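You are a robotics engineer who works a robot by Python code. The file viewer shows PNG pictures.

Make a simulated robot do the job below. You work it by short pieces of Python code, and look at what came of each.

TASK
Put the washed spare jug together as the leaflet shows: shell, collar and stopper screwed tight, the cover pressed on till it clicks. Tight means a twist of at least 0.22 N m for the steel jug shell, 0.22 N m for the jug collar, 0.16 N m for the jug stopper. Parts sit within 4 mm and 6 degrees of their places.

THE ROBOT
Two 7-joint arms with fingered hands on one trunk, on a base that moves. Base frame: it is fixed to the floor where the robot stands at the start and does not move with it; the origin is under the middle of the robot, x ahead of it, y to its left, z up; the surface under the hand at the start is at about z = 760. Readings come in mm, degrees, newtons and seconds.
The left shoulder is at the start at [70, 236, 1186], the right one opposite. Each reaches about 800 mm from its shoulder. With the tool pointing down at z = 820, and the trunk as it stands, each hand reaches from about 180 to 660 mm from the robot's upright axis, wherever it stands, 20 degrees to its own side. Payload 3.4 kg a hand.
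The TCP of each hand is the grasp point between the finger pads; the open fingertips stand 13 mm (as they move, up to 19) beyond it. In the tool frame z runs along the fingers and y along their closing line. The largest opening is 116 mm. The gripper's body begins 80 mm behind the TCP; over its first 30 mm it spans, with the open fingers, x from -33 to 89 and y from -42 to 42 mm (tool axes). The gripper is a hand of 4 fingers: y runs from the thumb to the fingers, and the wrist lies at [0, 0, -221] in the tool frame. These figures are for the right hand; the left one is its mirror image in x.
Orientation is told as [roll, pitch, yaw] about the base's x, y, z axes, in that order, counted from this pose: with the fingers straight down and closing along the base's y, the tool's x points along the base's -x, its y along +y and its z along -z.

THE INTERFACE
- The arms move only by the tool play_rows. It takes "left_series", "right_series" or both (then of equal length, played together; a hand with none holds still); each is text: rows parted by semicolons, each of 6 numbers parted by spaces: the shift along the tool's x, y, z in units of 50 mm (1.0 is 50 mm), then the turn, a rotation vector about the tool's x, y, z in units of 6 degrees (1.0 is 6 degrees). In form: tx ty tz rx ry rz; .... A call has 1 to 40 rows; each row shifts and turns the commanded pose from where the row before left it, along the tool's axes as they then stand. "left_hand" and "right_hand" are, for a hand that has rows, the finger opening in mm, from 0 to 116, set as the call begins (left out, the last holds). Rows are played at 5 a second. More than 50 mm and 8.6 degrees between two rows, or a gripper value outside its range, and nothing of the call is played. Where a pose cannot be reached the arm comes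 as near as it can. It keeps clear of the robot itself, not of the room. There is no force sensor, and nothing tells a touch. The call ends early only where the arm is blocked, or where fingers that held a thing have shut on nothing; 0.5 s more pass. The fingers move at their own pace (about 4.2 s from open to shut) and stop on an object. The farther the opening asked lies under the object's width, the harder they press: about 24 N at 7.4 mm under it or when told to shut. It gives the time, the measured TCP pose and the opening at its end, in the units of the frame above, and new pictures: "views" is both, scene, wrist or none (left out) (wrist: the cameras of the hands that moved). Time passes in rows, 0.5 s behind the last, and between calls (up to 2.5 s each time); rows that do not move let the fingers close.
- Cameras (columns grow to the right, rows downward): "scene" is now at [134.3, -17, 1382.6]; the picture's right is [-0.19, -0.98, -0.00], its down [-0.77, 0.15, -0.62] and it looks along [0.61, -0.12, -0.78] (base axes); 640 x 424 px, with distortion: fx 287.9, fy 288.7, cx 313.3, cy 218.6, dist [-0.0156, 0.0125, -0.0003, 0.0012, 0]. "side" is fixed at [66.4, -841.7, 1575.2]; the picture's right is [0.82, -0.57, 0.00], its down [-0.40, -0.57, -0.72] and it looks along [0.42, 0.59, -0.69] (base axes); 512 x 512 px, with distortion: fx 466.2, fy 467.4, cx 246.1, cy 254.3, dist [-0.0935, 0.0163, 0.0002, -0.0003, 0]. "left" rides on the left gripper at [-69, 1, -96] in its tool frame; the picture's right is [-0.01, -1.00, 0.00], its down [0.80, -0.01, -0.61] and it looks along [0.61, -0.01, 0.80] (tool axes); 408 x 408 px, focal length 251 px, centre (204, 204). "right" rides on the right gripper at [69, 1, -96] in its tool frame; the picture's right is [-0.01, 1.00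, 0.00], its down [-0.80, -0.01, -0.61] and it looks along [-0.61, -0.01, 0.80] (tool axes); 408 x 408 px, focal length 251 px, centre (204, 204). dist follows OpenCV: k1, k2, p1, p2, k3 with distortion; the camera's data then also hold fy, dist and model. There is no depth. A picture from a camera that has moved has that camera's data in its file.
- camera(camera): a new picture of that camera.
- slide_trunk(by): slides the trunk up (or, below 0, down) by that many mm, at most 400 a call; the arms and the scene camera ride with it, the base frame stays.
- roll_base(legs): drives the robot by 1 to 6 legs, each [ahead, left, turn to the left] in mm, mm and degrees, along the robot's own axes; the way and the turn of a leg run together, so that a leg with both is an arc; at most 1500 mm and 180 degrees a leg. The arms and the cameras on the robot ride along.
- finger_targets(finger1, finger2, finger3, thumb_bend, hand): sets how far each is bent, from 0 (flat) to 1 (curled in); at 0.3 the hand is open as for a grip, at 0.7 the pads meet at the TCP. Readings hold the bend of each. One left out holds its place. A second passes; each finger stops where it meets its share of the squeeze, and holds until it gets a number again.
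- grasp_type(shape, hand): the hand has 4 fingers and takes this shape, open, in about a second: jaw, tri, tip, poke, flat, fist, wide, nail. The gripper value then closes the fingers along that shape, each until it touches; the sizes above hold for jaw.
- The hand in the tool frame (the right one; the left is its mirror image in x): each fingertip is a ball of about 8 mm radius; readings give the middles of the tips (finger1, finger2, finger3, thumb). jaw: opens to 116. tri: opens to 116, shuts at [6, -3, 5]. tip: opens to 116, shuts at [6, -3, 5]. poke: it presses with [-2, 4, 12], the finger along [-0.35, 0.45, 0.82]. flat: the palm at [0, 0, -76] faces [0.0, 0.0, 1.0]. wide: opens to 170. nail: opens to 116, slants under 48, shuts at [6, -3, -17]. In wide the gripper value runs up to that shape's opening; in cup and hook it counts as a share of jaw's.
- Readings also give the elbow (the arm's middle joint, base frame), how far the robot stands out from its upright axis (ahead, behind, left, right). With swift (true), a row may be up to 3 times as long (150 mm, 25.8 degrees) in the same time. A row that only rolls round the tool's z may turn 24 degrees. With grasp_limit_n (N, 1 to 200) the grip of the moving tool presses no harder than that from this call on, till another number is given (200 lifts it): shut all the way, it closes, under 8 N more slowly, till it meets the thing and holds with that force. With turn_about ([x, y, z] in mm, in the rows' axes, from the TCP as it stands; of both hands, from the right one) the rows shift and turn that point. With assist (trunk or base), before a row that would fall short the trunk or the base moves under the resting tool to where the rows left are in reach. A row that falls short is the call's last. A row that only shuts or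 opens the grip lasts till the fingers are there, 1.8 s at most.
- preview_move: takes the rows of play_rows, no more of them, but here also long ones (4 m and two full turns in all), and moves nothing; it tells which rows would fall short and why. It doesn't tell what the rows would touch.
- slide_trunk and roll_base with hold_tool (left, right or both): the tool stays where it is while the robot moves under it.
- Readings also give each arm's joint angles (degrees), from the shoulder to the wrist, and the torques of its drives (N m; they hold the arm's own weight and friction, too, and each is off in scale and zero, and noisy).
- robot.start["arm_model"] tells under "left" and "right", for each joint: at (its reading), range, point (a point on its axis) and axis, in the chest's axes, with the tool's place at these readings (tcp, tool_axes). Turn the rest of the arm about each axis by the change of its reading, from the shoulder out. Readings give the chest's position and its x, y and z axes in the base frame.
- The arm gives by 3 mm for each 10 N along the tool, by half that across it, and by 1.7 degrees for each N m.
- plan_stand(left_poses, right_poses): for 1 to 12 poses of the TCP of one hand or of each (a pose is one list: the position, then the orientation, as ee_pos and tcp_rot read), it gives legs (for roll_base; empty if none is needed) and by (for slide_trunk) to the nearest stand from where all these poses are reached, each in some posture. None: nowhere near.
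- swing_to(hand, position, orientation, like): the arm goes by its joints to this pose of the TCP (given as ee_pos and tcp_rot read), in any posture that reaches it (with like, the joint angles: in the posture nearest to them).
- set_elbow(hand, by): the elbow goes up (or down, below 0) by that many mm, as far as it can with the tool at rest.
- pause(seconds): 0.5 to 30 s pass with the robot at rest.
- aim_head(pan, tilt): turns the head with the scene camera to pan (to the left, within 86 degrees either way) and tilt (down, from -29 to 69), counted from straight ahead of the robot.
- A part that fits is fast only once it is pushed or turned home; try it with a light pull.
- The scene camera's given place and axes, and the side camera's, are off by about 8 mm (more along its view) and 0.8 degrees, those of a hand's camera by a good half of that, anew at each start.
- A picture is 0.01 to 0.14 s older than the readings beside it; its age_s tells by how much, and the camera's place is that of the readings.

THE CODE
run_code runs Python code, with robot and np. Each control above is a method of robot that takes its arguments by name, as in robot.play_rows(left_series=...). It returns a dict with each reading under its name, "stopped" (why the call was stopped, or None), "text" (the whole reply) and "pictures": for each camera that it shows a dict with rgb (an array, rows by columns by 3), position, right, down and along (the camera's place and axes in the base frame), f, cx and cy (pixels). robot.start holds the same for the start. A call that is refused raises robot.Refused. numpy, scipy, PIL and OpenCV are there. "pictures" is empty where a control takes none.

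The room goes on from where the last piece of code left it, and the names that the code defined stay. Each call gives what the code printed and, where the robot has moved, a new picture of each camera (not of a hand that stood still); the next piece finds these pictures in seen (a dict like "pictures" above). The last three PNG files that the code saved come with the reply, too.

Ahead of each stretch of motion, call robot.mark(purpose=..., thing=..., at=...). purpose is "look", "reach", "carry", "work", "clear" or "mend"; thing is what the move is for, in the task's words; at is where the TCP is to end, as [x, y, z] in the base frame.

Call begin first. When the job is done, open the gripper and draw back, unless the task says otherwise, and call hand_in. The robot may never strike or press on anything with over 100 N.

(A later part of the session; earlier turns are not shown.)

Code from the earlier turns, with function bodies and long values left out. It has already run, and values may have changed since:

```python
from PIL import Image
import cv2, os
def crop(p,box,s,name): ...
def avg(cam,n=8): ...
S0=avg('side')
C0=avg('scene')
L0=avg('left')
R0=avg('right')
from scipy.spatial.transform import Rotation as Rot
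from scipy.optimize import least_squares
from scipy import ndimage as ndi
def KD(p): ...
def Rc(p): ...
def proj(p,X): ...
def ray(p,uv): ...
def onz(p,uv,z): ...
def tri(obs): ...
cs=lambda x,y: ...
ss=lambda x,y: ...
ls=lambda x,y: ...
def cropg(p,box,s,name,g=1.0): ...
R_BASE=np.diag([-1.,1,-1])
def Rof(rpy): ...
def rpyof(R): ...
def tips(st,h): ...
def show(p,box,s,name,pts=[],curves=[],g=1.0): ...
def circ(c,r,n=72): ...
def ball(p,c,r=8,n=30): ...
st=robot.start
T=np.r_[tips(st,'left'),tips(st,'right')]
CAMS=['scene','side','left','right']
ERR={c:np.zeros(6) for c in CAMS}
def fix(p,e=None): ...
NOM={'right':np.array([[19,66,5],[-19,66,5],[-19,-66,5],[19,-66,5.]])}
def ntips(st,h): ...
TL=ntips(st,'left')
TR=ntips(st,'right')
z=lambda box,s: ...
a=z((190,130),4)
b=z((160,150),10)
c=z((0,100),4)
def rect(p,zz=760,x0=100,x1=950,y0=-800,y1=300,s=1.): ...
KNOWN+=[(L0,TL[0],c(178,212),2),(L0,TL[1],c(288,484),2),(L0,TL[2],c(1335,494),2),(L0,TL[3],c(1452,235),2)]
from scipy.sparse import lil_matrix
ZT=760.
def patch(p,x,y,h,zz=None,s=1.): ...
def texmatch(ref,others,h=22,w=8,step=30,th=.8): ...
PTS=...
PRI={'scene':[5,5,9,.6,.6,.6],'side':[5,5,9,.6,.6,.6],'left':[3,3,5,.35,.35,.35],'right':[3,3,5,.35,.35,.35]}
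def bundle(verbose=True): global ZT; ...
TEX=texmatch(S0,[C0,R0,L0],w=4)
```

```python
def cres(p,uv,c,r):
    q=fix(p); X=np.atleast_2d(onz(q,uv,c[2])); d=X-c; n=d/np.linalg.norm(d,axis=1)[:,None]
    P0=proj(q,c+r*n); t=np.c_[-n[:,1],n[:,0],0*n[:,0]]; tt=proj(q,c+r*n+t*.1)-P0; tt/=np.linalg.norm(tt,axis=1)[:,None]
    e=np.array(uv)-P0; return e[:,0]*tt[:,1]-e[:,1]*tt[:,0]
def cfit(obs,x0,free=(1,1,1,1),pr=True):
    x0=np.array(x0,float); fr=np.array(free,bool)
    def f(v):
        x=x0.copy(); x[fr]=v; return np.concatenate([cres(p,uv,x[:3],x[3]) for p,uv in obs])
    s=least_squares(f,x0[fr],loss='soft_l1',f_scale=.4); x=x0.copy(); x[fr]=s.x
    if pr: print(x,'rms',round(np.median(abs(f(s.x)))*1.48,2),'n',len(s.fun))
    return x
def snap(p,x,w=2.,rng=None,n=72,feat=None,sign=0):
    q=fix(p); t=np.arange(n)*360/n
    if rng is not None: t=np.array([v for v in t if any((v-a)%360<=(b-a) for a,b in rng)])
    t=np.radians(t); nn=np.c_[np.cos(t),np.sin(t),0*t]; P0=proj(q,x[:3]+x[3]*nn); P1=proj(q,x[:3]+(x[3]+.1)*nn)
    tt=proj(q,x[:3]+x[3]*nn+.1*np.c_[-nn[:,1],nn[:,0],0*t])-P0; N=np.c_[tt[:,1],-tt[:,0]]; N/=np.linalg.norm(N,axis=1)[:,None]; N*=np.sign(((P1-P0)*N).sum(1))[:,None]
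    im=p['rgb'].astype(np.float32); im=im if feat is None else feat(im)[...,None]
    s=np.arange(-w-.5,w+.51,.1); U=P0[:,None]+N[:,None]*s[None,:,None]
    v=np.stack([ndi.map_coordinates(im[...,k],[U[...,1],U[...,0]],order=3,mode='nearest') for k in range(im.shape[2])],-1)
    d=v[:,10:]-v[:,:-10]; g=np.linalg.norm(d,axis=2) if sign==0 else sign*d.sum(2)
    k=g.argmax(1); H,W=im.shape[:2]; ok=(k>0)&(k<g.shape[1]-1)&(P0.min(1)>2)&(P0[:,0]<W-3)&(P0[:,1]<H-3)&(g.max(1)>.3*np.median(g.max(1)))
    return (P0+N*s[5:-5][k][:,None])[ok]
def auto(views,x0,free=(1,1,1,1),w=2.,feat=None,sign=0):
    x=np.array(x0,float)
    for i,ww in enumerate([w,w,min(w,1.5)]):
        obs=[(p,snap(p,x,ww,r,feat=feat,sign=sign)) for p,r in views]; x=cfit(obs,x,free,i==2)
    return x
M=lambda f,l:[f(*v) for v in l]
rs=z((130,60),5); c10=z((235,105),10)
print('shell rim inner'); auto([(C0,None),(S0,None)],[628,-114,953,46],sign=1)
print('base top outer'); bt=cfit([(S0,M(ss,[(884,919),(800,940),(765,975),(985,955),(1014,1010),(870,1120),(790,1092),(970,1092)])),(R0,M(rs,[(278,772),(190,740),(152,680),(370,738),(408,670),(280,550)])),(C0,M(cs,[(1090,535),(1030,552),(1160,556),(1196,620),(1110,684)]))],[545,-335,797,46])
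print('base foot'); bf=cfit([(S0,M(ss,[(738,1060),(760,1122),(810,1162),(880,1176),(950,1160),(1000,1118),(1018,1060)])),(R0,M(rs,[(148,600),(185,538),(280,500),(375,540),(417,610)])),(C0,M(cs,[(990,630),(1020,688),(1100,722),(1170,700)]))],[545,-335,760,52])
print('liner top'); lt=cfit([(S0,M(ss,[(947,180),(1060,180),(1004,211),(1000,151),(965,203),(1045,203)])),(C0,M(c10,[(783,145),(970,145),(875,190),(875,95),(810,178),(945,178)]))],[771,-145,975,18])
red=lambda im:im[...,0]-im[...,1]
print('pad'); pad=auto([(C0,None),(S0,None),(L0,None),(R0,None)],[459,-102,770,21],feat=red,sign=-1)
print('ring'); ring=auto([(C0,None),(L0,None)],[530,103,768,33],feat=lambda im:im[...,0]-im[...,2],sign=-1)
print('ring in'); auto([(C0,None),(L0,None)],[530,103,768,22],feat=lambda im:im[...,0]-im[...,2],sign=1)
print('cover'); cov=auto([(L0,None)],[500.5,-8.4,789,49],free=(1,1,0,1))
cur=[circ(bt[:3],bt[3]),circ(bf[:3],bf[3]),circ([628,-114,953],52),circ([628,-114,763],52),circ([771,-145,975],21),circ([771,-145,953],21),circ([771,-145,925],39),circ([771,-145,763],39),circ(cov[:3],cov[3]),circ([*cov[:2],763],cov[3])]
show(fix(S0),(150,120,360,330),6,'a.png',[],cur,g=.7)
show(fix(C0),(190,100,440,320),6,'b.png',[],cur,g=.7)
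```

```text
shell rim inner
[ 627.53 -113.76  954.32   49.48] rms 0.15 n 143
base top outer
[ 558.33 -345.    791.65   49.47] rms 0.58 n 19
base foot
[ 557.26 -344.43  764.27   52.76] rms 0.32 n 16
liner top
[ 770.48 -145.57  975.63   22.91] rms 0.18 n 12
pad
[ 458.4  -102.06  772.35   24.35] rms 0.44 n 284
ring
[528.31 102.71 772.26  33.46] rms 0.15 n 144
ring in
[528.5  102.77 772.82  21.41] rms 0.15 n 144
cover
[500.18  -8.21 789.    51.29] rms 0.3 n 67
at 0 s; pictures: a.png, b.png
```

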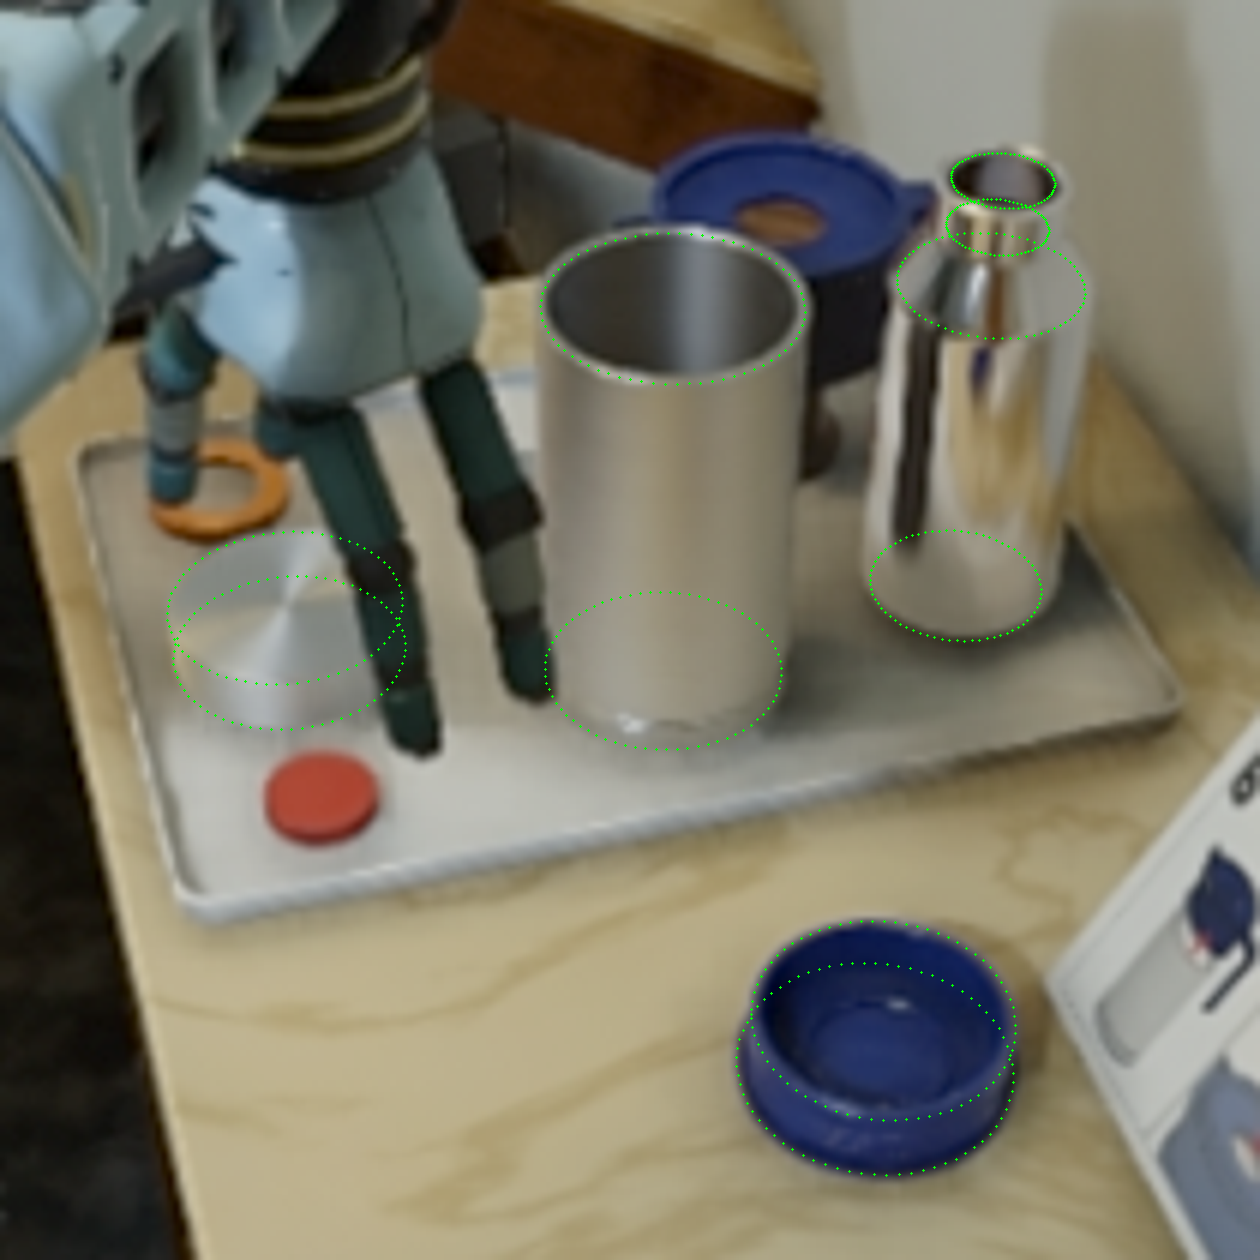

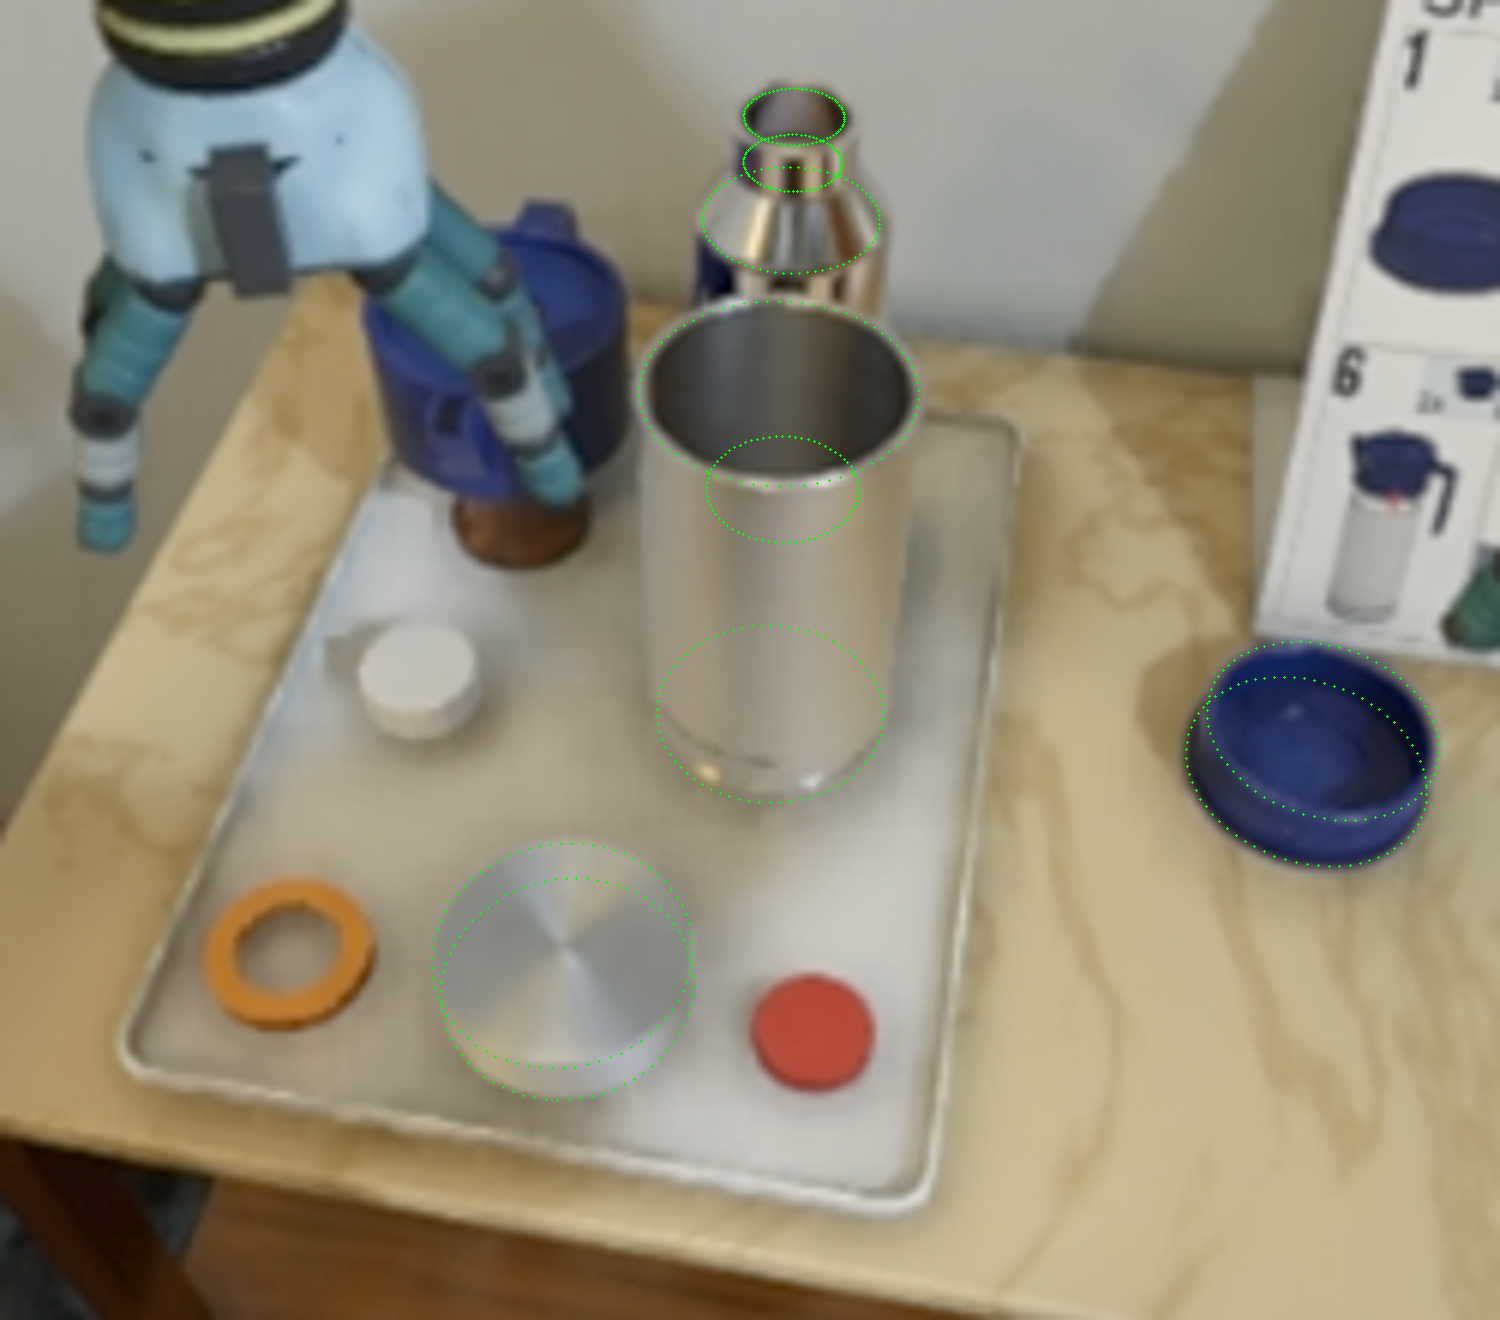

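```python
print('post foot'); cfit([(C0,M(c10,[(303,820),(330,868),(415,898),(500,872),(535,820)]))],[800,0,763,28],(1,1,0,1))
print('collar top'); col=cfit([(S0,M(ss,[(650,200),(690,152),(780,131),(860,150),(905,195),(880,255),(820,278)])),(C0,M(c10,[(155,470),(200,560),(380,328),(540,362),(595,440),(560,520)]))],[800,0,900,58])
print('post top',onz(fix(S0),ss(780,222),col[2]-8))
print('handle',tri([(fix(C0),c10(465,290)),(fix(S0),ss(935,190))]), 'spout',onz(fix(C0),c10(290,680),col[2]))
print('stopper',onz(fix(C0),c10(247,1058),790)); cfit([(C0,M(c10,[(148,1075),(250,988),(345,1050),(240,1130),(180,1020)]))],[650,50,790,25],(1,1,0,1))
print('leaf TL',tri([(fix(C0),(390+167/5-.5,80+54/5-.5)),(fix(S0),(312+467/5-.5,170+65/5-.5))]))
A=onz(fix(C0),(168,283),759);B=onz(fix(C0),(636,367),759); d=(A-B)/np.linalg.norm(A-B); NU=np.array([d[1],-d[0],0]); print(A,B,NU,np.degrees(np.arctan2(NU[1],NU[0])),A@NU)
for uv in [(140+300/3,250+328/3),(140+972/3,250+468/3)]: print('foot',onz(fix(C0),uv,0)@NU)
print('wall',onz(fix(C0),cs(900,293),759)@NU)
for xy in [(440,310),(500,415),(535,500),(480,615),(300,735),(250,275),(100,775),(45,700)]: print('base top',onz(fix(S0),(xy[0]/3.5,280+xy[1]/3.5),235))
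rr=[robot.camera(camera='left') for _ in range(6)]
print(rr[0].keys())
for r in rr: print(r.get('left_joint torques'),r.get('left_ee_pos'),r.get('left_fingertips'))
cropg(R0,(150,150,225,225),14,'a.png',.5); cropg(S0,(265,265,328,322),16,'b.png',.5)
```

```text
post foot
[770.61 -11.74 763.    35.09] rms 0.17 n 5
collar top
[766.33 -12.06 897.95  58.43] rms 0.27 n 13
post top [764.22 -14.96 889.95]
handle (array([832.8, -42.5, 898.6]), [array([0.2, 0.8]), array([ 0.3, -0.8])]) spout [683.08  14.82 897.95]
stopper [657.2   41.64 790.  ]
[656.89  41.36 790.    25.62] rms 0.44 n 5
leaf TL (array([ 779.5, -399.6, 1024.5]), [array([0., 0.]), array([ 0., -0.])])
[493.07 266.46 759.  ] [ 165.6 -663.6  759. ] [ 0.94 -0.33  0.  ] -19.397002700273386 376.58509205768445
foot 387.97985023114035
foot 383.41354704029635
wall 916.9176111100732
base top [218.36  65.81 235.  ]
base top [215.56 -65.76 235.  ]
base top [ 203.35 -156.65  235.  ]
base top [ 117.41 -221.25  235.  ]
base top [ -46.7  -228.07  235.  ]
base top [ 81.16 207.86 235.  ]
base top [-192.96 -168.66  235.  ]
base top [-212.12  -85.82  235.  ]
dict_keys(['stopped', 'text', 'taken', 'pictures'])
None None None
None None None
None None None
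None None None
None None None
None None None
at 0 s; pictures: a.png, b.png
```

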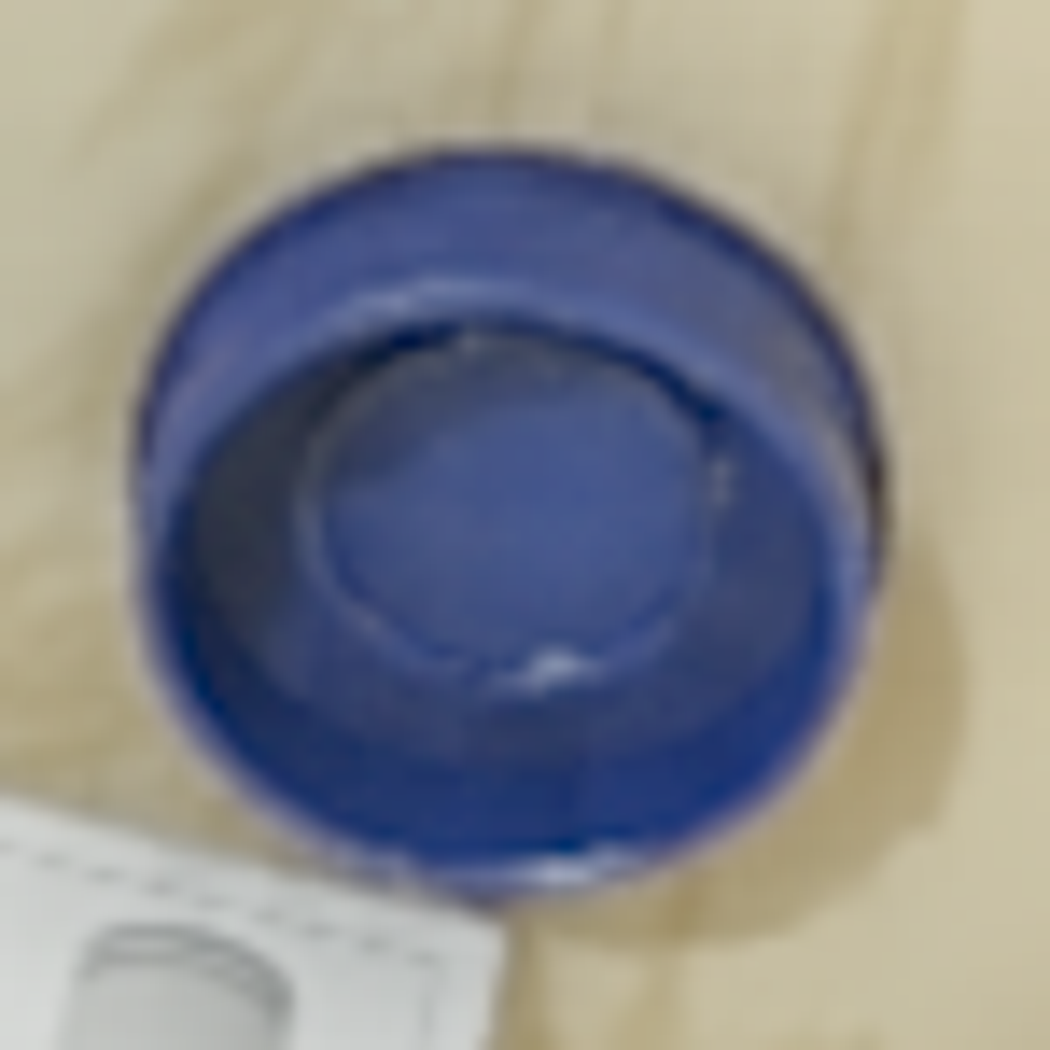

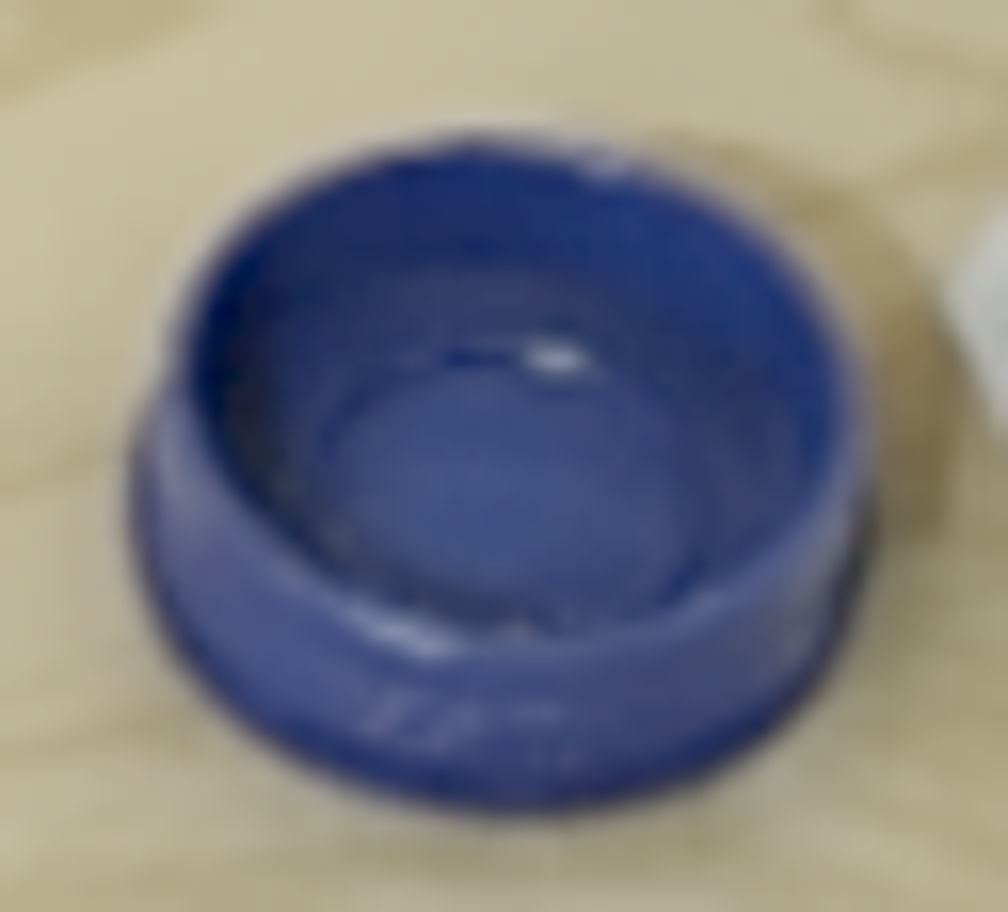

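```python
AM=robot.start['arm_model']
def fk(h,q):
    m=AM[h]; R=np.eye(3); t=np.zeros(3); Ps=[];As=[]
    for i in range(7):
        p=np.array(m['point'][i]); a=np.array(m['axis'][i]); a=a/np.linalg.norm(a); Ps.append(R@p+t); As.append(R@a)
        Ri=Rot.from_rotvec(a*np.radians(q[i]-m['at'][i])).as_matrix(); t=t+R@(p-Ri@p); R=R@Ri
    return R@np.array(m['tcp'])+t,R@np.array(m['tool_axes']).T,np.array(Ps),np.array(As)
def ik(h,pos,R,cp,cR,q0):
    rg=np.array(AM[h]['range']); pl=cR.T@(np.array(pos)-cp); Rl=cR.T@R; q0=np.clip(q0,rg[:,0]+1,rg[:,1]-1); lo=rg[:,0].copy(); hi=rg[:,1].copy(); lo[6]=-400; hi[6]=400
    def f(q):
        p,Rq,_,_=fk(h,q); return np.r_[p-pl,200*Rot.from_matrix(Rq@Rl.T).as_rotvec(),.01*(q-q0)[:6]]
    s=least_squares(f,q0,bounds=(lo,hi)); return s.x,np.linalg.norm(s.fun[:6]),cR@fk(h,s.x)[2][3]+cp
Rz=lambda d:Rot.from_euler('z',d,degrees=True).as_matrix()
Ry=lambda yaw:Rof([0,0,yaw])
q=np.array(st['left_joint angles'])
for n,p,yaw,dz in [('pad',[458,-102,782],65,0),('base',[558,-345,790],65,0),('liner',[770,-145,972],90,0),('liner in',[558,-345,985],90,0),('shell',[628,-114,930],120,0),('over',[558,-345,1170],150,100),('on',[558,-345,935],150,100),('ring',[528,103,782],0,100),('collar',[768,-12,880],-22,100),('over',[558,-345,1050],150,100),('stopper',[657,41,790],0,100),('cover',[500,-8,785],0,100)]:
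    q,e,el=ik('left',p,Ry(yaw),np.array([33,-66,1186+dz]),Rz(-49.4),q); print(n,q.round(),round(e,1),el.round())
```

```text
pad [  63.   81. -101.  128. -119.   64.   79.] 0.0 [ 499.  163. 1148.]
base [  70.   32.  -90.   65. -101.   74.   59.] 0.0 [ 500.  -60. 1102.]
liner [ 86.  57. -81.  51. -95.  93.  44.] 0.0 [ 532.   44. 1179.]
liner in [ 87.  38. -82.  77. -94.  96.  88.] 0.0 [ 519.  -44. 1179.]
shell [ 81.  82. -86. 104. -92.  85. 101.] 0.0 [ 502.  162. 1177.]
over [ 98.  36. -83.  73. -87. 103. 147.] 0.0 [ 514.  -51. 1322.]
on [ 76.  35. -92.  71. -98.  77. 146.] 0.0 [ 510.  -53. 1228.]
ring [  54.   95. -118.  105. -112.   28.  -18.] 0.0 [ 460.  223. 1275.]
collar [ 68.  67. -98.  51. -78.  63. -81.] 0.0 [ 519.  103. 1234.]
over [ 93.  38. -97.  77. -87.  86. 148.] 0.0 [ 519.  -44. 1293.]
stopper [  64.   79. -115.   78.  -83.   40.  -45.] 0.0 [ 498.  162. 1242.]
cover [  62.   83. -119.  111. -123.   41.    4.] 0.0 [ 489.  179. 1247.]
at 0 s; pictures: none, as the robot has not moved
```

```python
th=np.radians(-49.4); V=np.array([[np.sin(th),-(1-np.cos(th))],[1-np.cos(th),np.sin(th)]])/th
leg=np.linalg.solve(V,[30,-65]); print(leg)
robot.mark(purpose='reach',thing='red pad',at=[458,-102,782])
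r=robot.roll_base(legs=[[float(leg[0]),float(leg[1]),-49.3]]); print(r['stopped'])
r=robot.aim_head(pan=34,tilt=48); print(r['text'])
C1=avg('scene');C1['name']='scene'
def grab(cam,n=6):
    p=avg(cam,n); p['name']=cam; return p
S1=grab('side');L1=grab('left');R1=grab('right'); st1=r
```

```text
[ 56.14 -47.99]
None
time_s: 4.3
left_ee_pos: [412.9, -453.1, 1023.4]
left_tcp_rot: [0.1, 0.1, -49.7]
left_opening: 115.8
left_shape: jaw
left_bend: [0.3, 0.3, 0.3, 0.3]
left_fingertips: [[-19.3, 66.6, 5.5], [18.8, 66.1, 4.6], [19.5, -65.9, 5.2], [-18.0, -66.1, 5.7]]
left_joint angles: [89.6, 12.5, -77.7, 67.3, -95.2, 101.2, -35.8]
left_joint torques: [8.53, -1.02, 8.28, -0.48, 0.13, 0.01, 0.18]
left_elbow: [456.8, -154.0, 1189.9]
right_ee_pos: [33.3, -540.4, 1077.8]
right_tcp_rot: [0.2, 0.1, -50.0]
right_opening: 115.8
right_shape: jaw
right_bend: [0.3, 0.3, 0.3, 0.3]
right_fingertips: [[18.5, 66.3, 4.9], [-18.5, 66.0, 4.9], [-19.7, -66.0, 5.3], [19.4, -66.2, 4.6]]
right_joint angles: [-7.5, 115.4, 21.5, 124.4, 118.0, -85.9, -50.0]
right_joint torques: [6.12, 6.64, 4.9, -2.33, 0.01, -0.04, 0.02]
right_elbow: [-264.2, -457.6, 1309.4]
trunk travel left (down, up): [-692.0, 248.0]
robot x, y, heading: [30.4, -61.3, -49.7]
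stands out: [639.0, 263.0, 338.0, 557.0]
chest position: [31.2, -66.9, 1184.9]
chest axes: [[0.6458, -0.7635, -0.0027], [0.7635, 0.6458, 0.0011], [0.0009, -0.0028, 1.0]]
head pan, tilt: [34.0, 47.9]
at 4 s; pictures: scene, right, left, side
```

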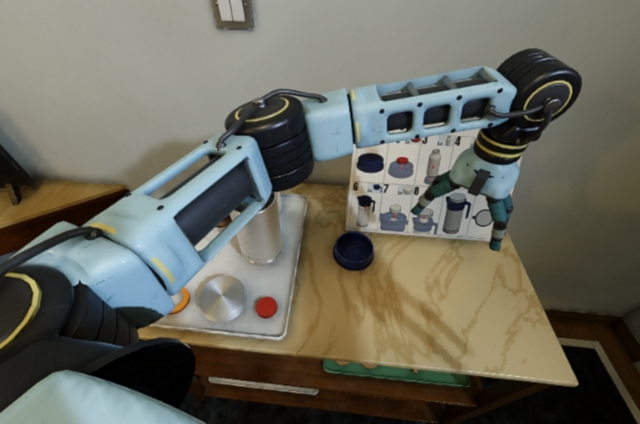

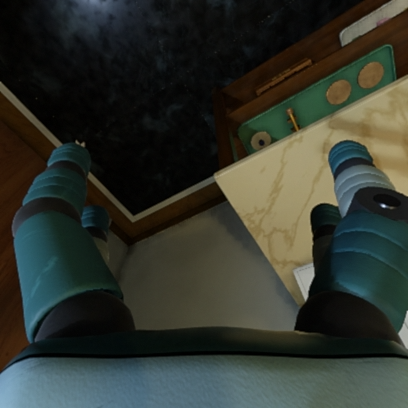

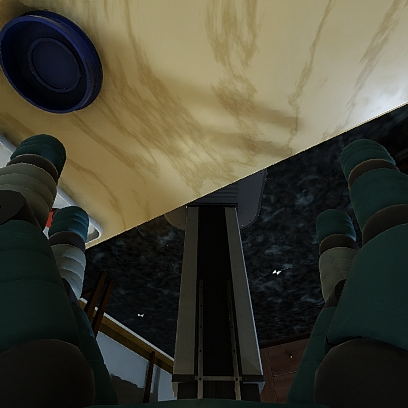

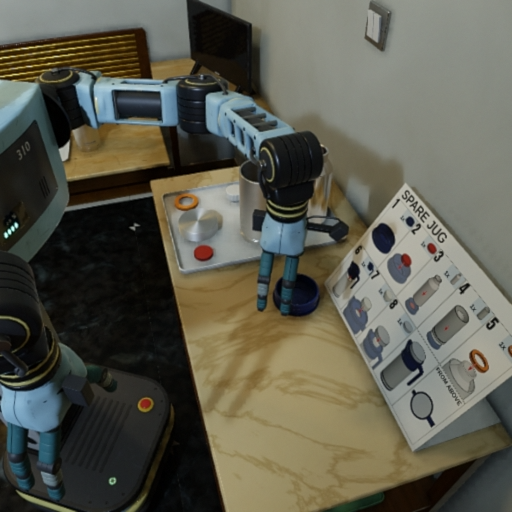

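```python
for p in [C0,S0,L0,R0,C1,S1]: print(p['name'],end=' '); auto([(p,None)],[459,-102,768,24.5],(1,1,0,1),feat=red,sign=-1,w=3)
TEX=texmatch(S0,[C0,R0,L0,C1,L1,R1],w=6,th=.75); 
for p in [C1,L1,R1]:
    d=[onz(fix(p),uv,ZT)-onz(fix(S0),o[0][1],ZT) for o in TEX for pp,uv,s in o if pp is p]; print(p['name'],len(d),np.mean(d,0),np.std(d,0))
cur=[circ([558,-345,792],49),circ([558,-345,760],53),circ([558,-345,768],27)]
show(fix(L1),(0,0,120,125),9,'a.png',[],cur,g=.5)
T=np.r_[ntips(st1,'left'),ntips(st1,'right')]
show(fix(S1),(220,170,350,330),8,'b.png',[T],[ball(fix(S1),t) for t in T],g=.7)
show(fix(C1),(320,150,530,280),7,'c.png',[T],[ball(fix(C1),t) for t in T]+cur,g=.7)
```

```text
scene [ 460.87 -102.45  768.     24.48] rms 0.31 n 72
side [461.   -98.57 768.    24.68] rms 0.45 n 72
left [ 455.94 -103.47  768.     24.45] rms 0.17 n 70
right [ 460.62 -100.32  768.     24.85] rms 0.46 n 72
scene [ 460.7  -101.72  768.     24.75] rms 0.29 n 72
side [460.92 -98.9  768.    24.75] rms 0.58 n 72
scene 67 [-0.5  -0.14 -0.  ] [0.86 0.83 0.  ]
left 27 [ 0.14  0.86 -0.  ] [1.35 0.72 0.  ]
right 21 [-2.   -0.67  0.  ] [0.4  0.56 0.  ]
at 4 s; pictures: a.png, b.png, c.png
```

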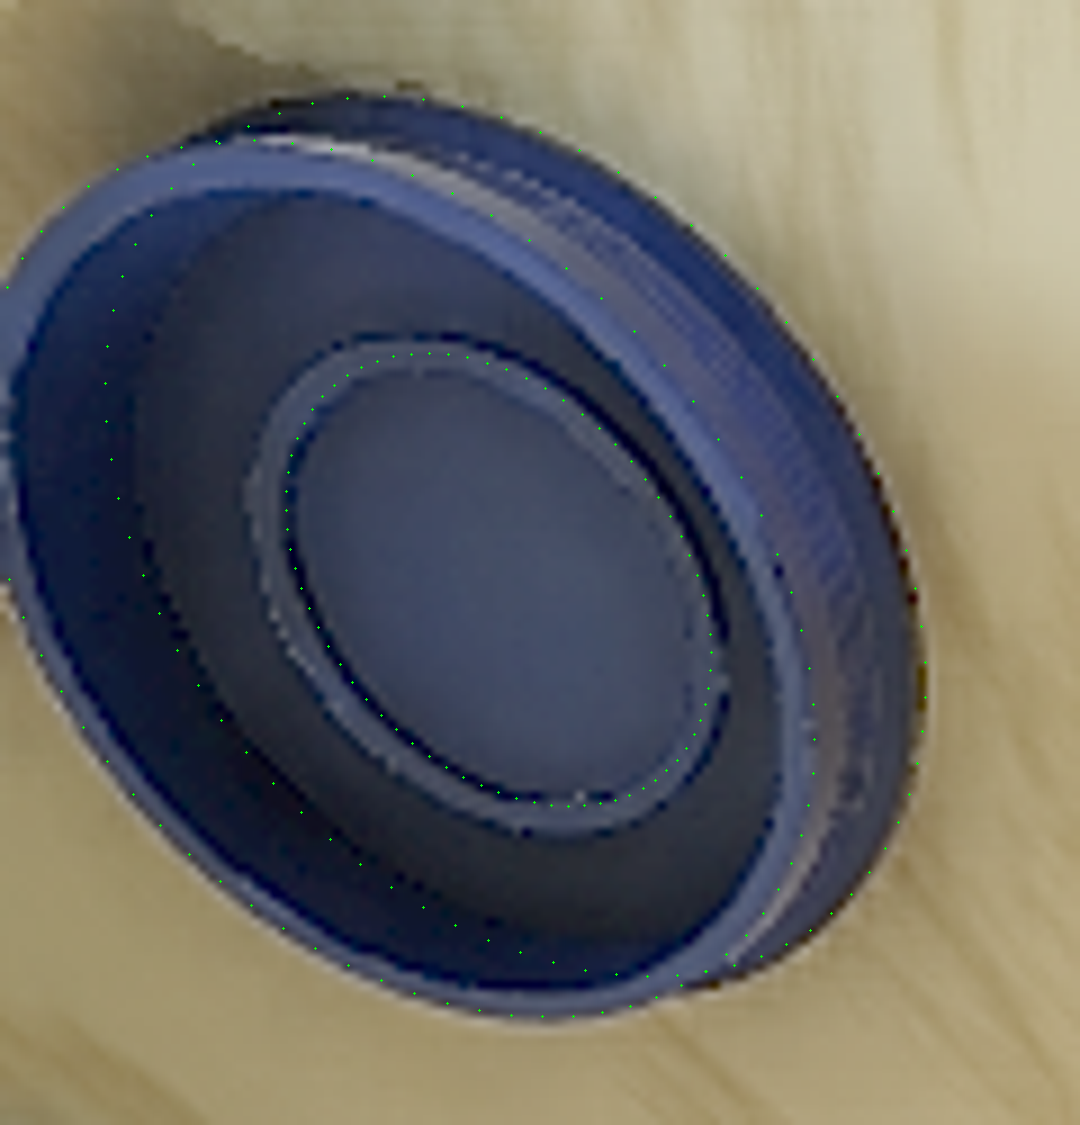

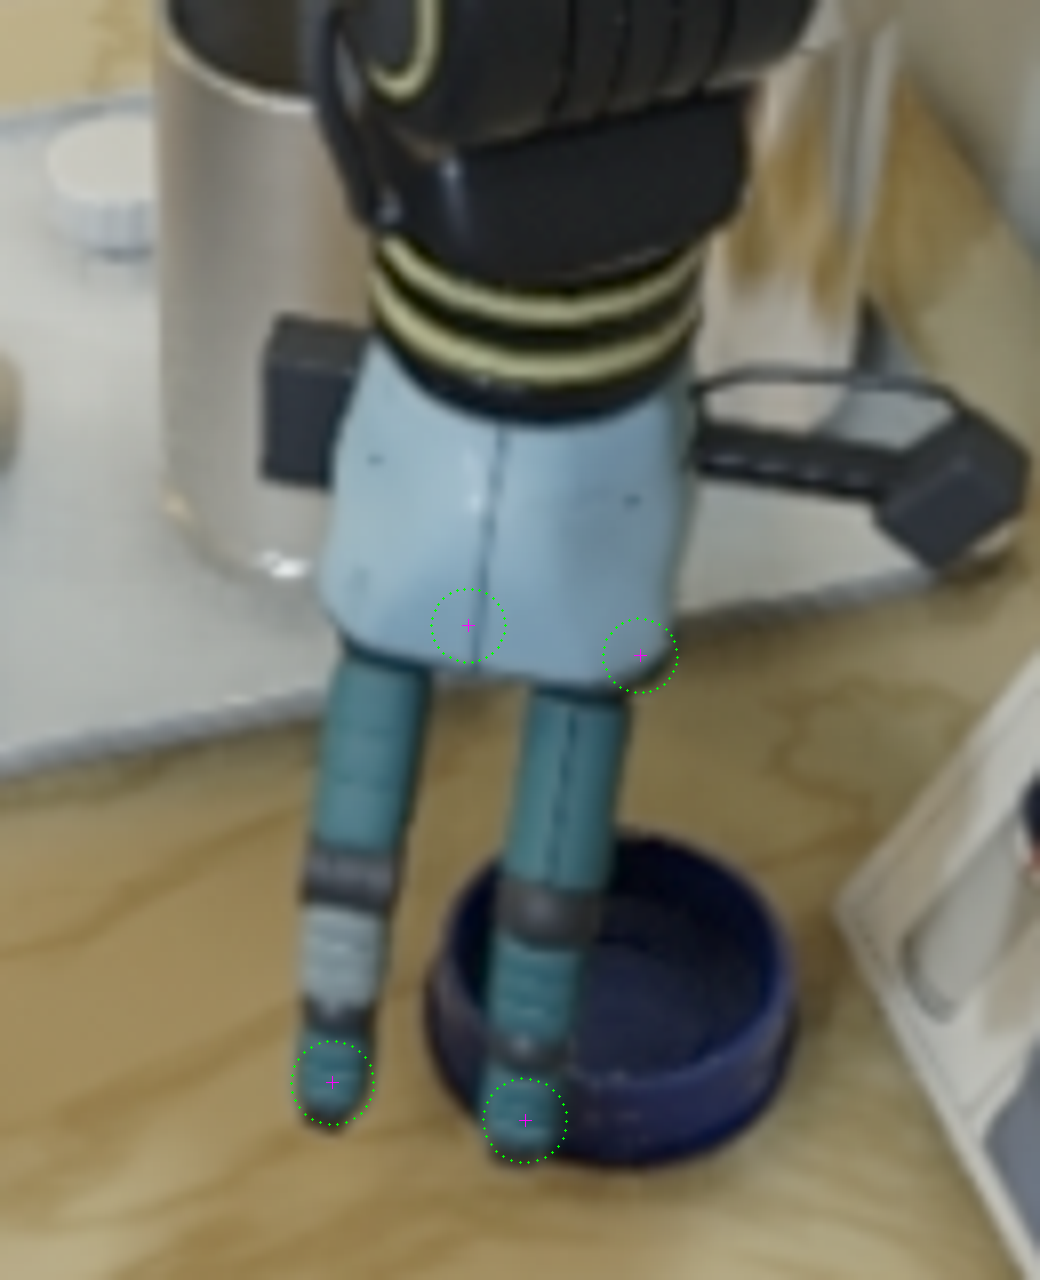

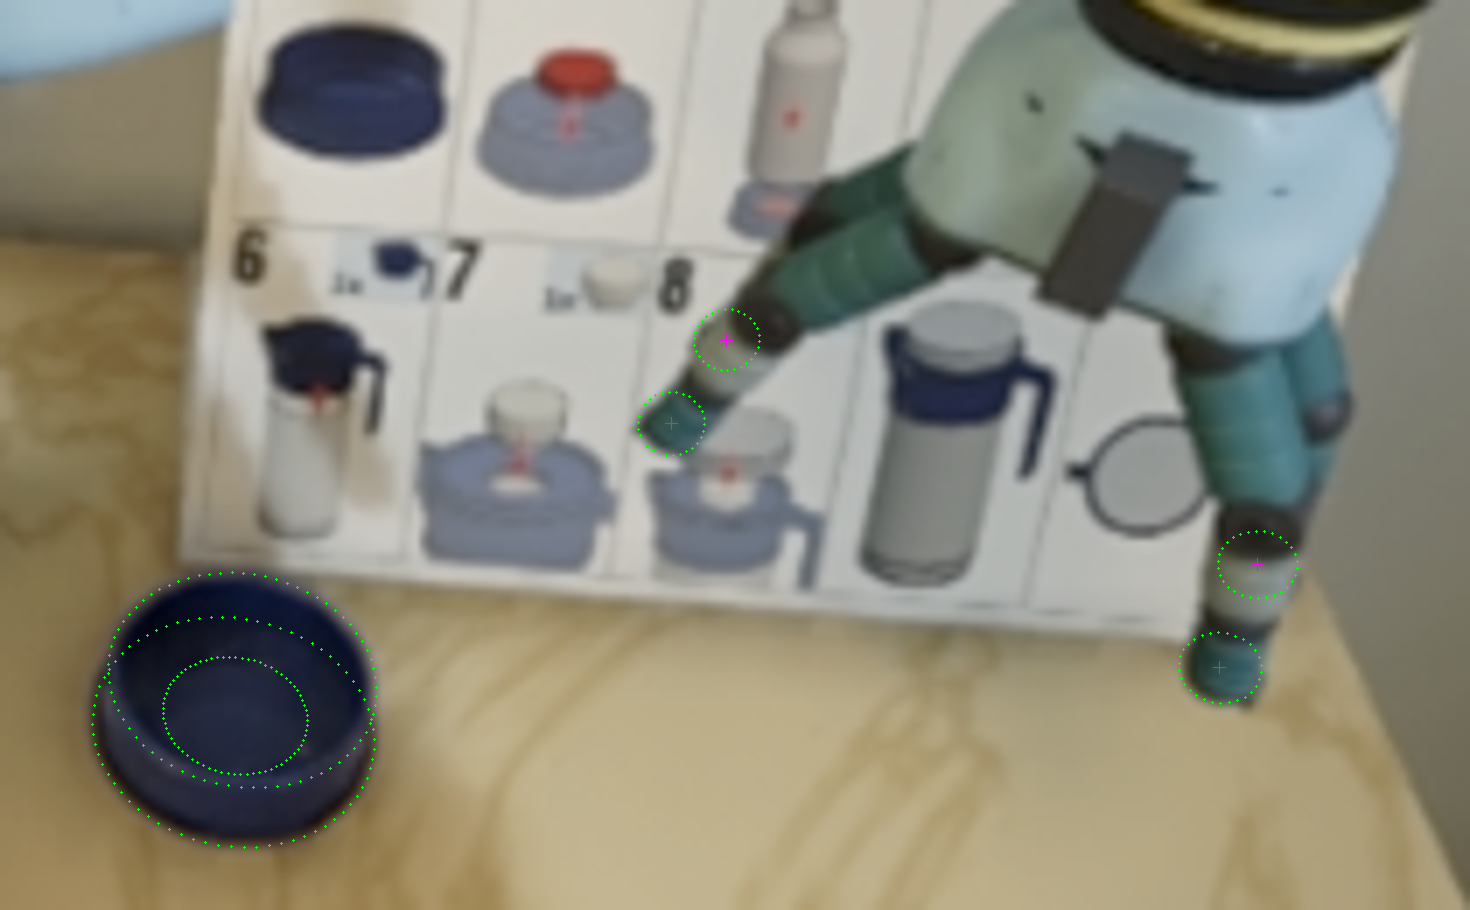

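```python
b8=z((220,170),8); c7=z((320,150),7); T=ntips(st1,'left')
KNOWN+=[(S1,T[2],b8(332,1087),.6),(S1,T[3],b8(523,1123),.6),(C1,T[1],c7(672,423),.6),(C1,T[2],c7(1224,668),.6)]
bundle()
CMD={h:[np.array(st1[h+'_ee_pos'],float),Rof(st1[h+'_tcp_rot'])] for h in ['left','right']}
YAW={'left':-49.7}
LOG=[]
def rows(h,poses):
    p,R=CMD[h]; out=[]
    for p2,R2 in poses:
        v=np.r_[R.T@(p2-p)/50,np.degrees(Rot.from_matrix(R.T@R2).as_rotvec())/6].round(5); out.append(' '.join('%.5f'%x for x in v))
        p=p+R@v[:3]*50; R=R@Rot.from_rotvec(np.radians(v[3:]*6)).as_matrix()
    return '; '.join(out),[p,R]
def curve(pts,blend=40):
    pts=[np.array(p,float) for p in pts]; out=[pts[0]]
    for i in range(1,len(pts)-1):
        a,b,c_=pts[i-1:i+2]; la=np.linalg.norm(a-b); lc=np.linalg.norm(c_-b)
        A=b+(a-b)/la*min(blend,la/2); C=b+(c_-b)/lc*min(blend,lc/2)
        out+=[(1-t)**2*A+2*t*(1-t)*b+t*t*C for t in np.linspace(0,1,12)]
    out.append(pts[-1]); out=np.array(out); s=np.r_[0,np.cumsum(np.linalg.norm(np.diff(out,axis=0),axis=1)+1e-9)]
    return out,s
def prof(n,k=3):
    w=np.array([min(1,(i+1)/k,(n-i)/k) for i in range(n)]); return np.cumsum(w)/w.sum()
def plan(pts,yaw=None,v=36,blend=40,n=1,span=(0,1),tilt=None):
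    h='left'; P,s=curve([CMD[h][0]]+list(pts),blend); y0=YAW[h]; y1=y0 if yaw is None else yaw
    e0=Rot.from_matrix(Ry(y0).T@CMD[h][1]).as_rotvec(); e1=np.zeros(3) if tilt is None else (e0 if isinstance(tilt,str) else Ry(y1).T@np.radians(tilt))
    ss_=np.linspace(0,s[-1],400); fy=np.clip((ss_/s[-1]-span[0])/(span[1]-span[0]),0,1)
    cost=np.r_[0,np.cumsum(np.maximum(np.diff(ss_)/v,np.diff(fy)*(abs(y1-y0)+np.degrees(np.linalg.norm(e1-e0)))/8.4))]
    while np.diff(np.r_[0,prof(n)]).max()*cost[-1]>1: n+=1
    poses=[]
    for f in prof(n):
        si=np.interp(f*cost[-1],cost,ss_); g=np.interp(si,ss_,fy)
        poses.append((np.array([np.interp(si,s,P[:,k]) for k in range(3)]),Ry(y0+(y1-y0)*g)@Rot.from_rotvec(e0+(e1-e0)*g).as_matrix()))
    return poses,y1
def rep(r,h='left'):
    print('t',r['time_s'],'stop',r['stopped'],'| cmd',CMD[h][0],rpyof(CMD[h][1]),'| got',r[h+'_ee_pos'],r[h+'_tcp_rot'],'open',r[h+'_opening'])
    print('   q',r[h+'_joint angles'],'tau',r[h+'_joint torques'],'chest z',r['chest position'][2]); print('   tips',r[h+'_fingertips'])
def play(poses,y1=None,hand=None,h='left',quiet=False,**kw):
    global last
    s,new=rows(h,poses); a={h+'_series':s}
    pv=robot.preview_move(**a)
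    if not quiet: print('preview:',pv['text'][:200])
    if hand is not None: a[h+'_hand']=hand
    r=robot.play_rows(**a,**kw); CMD[h]=new
    if y1 is not None: YAW[h]=y1
    last=r; LOG.append((CMD[h][0].copy(),CMD[h][1].copy(),r)); rep(r,h); return r
def go(pts,yaw=None,hand=None,lim=None,**kw):
    poses,y1=plan(pts,yaw,**kw); return play(poses,y1,hand,**({} if lim is None else {'grasp_limit_n':lim}))
robot.mark(purpose='reach',thing='red pad',at=[458,-102,784])
r=go([[458,-102,900],[458,-102,835]],yaw=70,hand=56,blend=120)
L2=grab('left');C2=grab('scene');S2=grab('side'); st2=r
```

```text
scene [-0.04 -1.5   6.16  0.46 -0.72 -1.4 ] +- [1.03 1.05 0.9  0.1  0.11 0.09]
side [-1.28 -1.45 -5.87 -0.75  0.33  0.44] +- [1.59 1.6  1.67 0.12 0.12 0.12]
left [-0.33 -0.95  7.13 -0.15  0.39 -0.3 ] +- [0.79 0.73 0.63 0.18 0.14 0.14]
right [-3.49  1.43 -7.67  0.35 -0.12  0.14] +- [0.77 0.71 0.69 0.1  0.12 0.1 ]
ZT 758.9066990964923 0.8657147699224631 rms 0.5095432831113819 92
pad [ 459.55 -101.65  769.95] [0.97 0.89 1.52]
cover [500.75  -8.41 789.04] [0.86 0.78 1.46]
ring [529.7  102.86 769.66] [1.19 1.22 2.23]
shell [ 628.23 -114.21  952.92] [2.23 1.51 2.1 ]
liner [ 771.65 -145.92  974.38] [2.72 1.67 2.1 ]
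estop [138.96 121.82 249.78] [2.38 3.44 6.12]
floormark [ 241.43 -146.47   -6.72] [ 2.96  3.58 11.21]
leafBL [ 640.33 -351.08  760.44] [2.26 1.26 2.62]
preview: every row is in reach
left fingertips at the last pose, as now bent (base frame): [[403.0, -60.0, 830.0], [390.0, -95.0, 830.0], [514.0, -141.0, 830.0], [527.0, -105.0, 830.0]]
t 8.5 stop None | cmd [ 458. -102.  835.] [-0.  0. 70.] | got [458.4, -101.2, 833.6] [0.3, 0.4, 69.8] open 55.1
   q [54.9, 87.9, -83.9, 135.2, -112.1, 70.6, 80.5] tau [2.25, 2.72, 6.79, 0.24, 0.08, 0.07, 0.17] chest z 1185.1
   tips [[-19.6, 35.7, 5.7], [19.0, 36.1, 5.2], [18.6, -35.6, 4.5], [-18.8, -35.0, 5.1]]
at 9 s; pictures: scene, left, side
```

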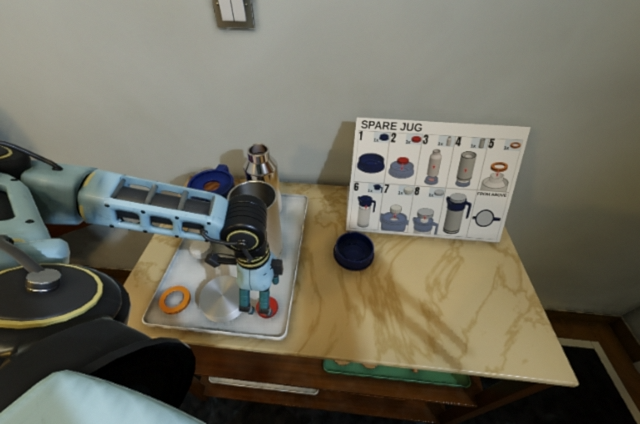

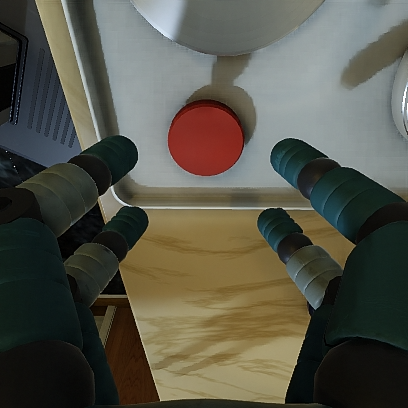

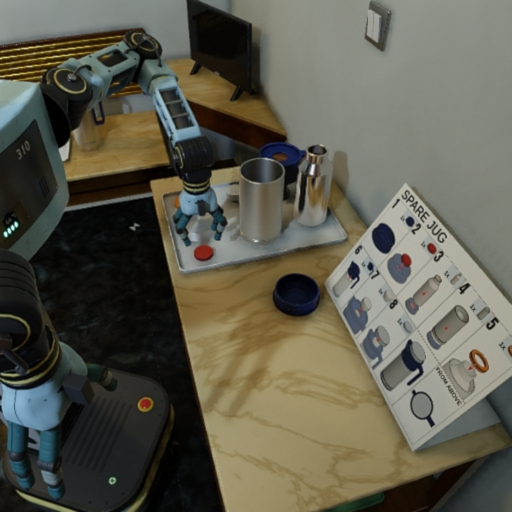

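```python
TEX=texmatch(S0,[C0,R0,L0,C1,L1,R1],w=4,th=.8)+texmatch(L2,[C2,S2],w=4,step=20,th=.8); bundle()
print('pad top'); pt=auto([(L2,[(165,335)]),(L0,[(140,300)]),(C1,[(-70,80)]),(S2,[(-20,140)]),(R0,[(-30,130)])],[458,-102,775,24],feat=red,sign=-1,w=4)
print('pad bot'); pb=auto([(L2,[(0,140)]),(L0,[(-30,120)]),(C1,[(110,260)]),(S2,[(170,320)]),(R0,[(160,300)])],[*pt[:2],767,pt[3]],(0,0,1,0),feat=red,sign=-1,w=4)
T=tips(st2,'left')
show(fix(L2),(0,60,408,320),4,'a.png',[T],[ball(fix(L2),t) for t in T]+[circ(pt[:3],pt[3]),circ(pb[:3],pb[3])],g=.6)
show(fix(S2),(160,165,245,275),12,'b.png',[T],[ball(fix(S2),t) for t in T],g=.7)
cropg(C2,(345,112,535,246),8,'c.png',.9)
```

```text
code7:18: RuntimeWarning: invalid value encountered in log
  f=np.log(b_+5)-0.5*np.log(r+5)
scene [ 0.49 -0.98  5.93  0.5  -0.78 -1.48] +- [0.99 1.02 0.83 0.09 0.1  0.08]
side [-1.39 -0.96 -5.32 -0.73  0.32  0.4 ] +- [1.48 1.54 1.54 0.1  0.1  0.11]
left [ 0.14 -0.66  7.48 -0.03  0.32 -0.38] +- [0.64 0.58 0.54 0.1  0.1  0.1 ]
right [-3.47  1.46 -7.88  0.33 -0.09  0.1 ] +- [0.77 0.7  0.67 0.1  0.11 0.1 ]
ZT 759.2024271776728 0.696606983687611 rms 0.4362733350169525 159
pad [ 459.78 -101.38  769.62] [0.88 0.83 1.43]
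cover [500.97  -8.2  788.69] [0.75 0.72 1.4 ]
ring [529.84 103.15 769.26] [1.09 1.15 2.17]
shell [ 628.12 -114.03  953.07] [2.19 1.48 2.08]
liner [ 771.56 -145.56  974.61] [2.66 1.64 2.09]
estop [139.63 123.08 247.85] [2.25 3.06 5.37]
floormark [ 242.08 -146.8    -5.68] [ 2.87  3.55 10.96]
leafBL [ 640.46 -350.83  760.75] [2.18 1.23 2.57]
pad top
[ 458.87 -101.79  774.11   24.04] rms 0.3 n 165
pad bot
[ 458.87 -101.79  770.7    24.04] rms 0.49 n 145
at 9 s; pictures: a.png, b.png, c.png
```

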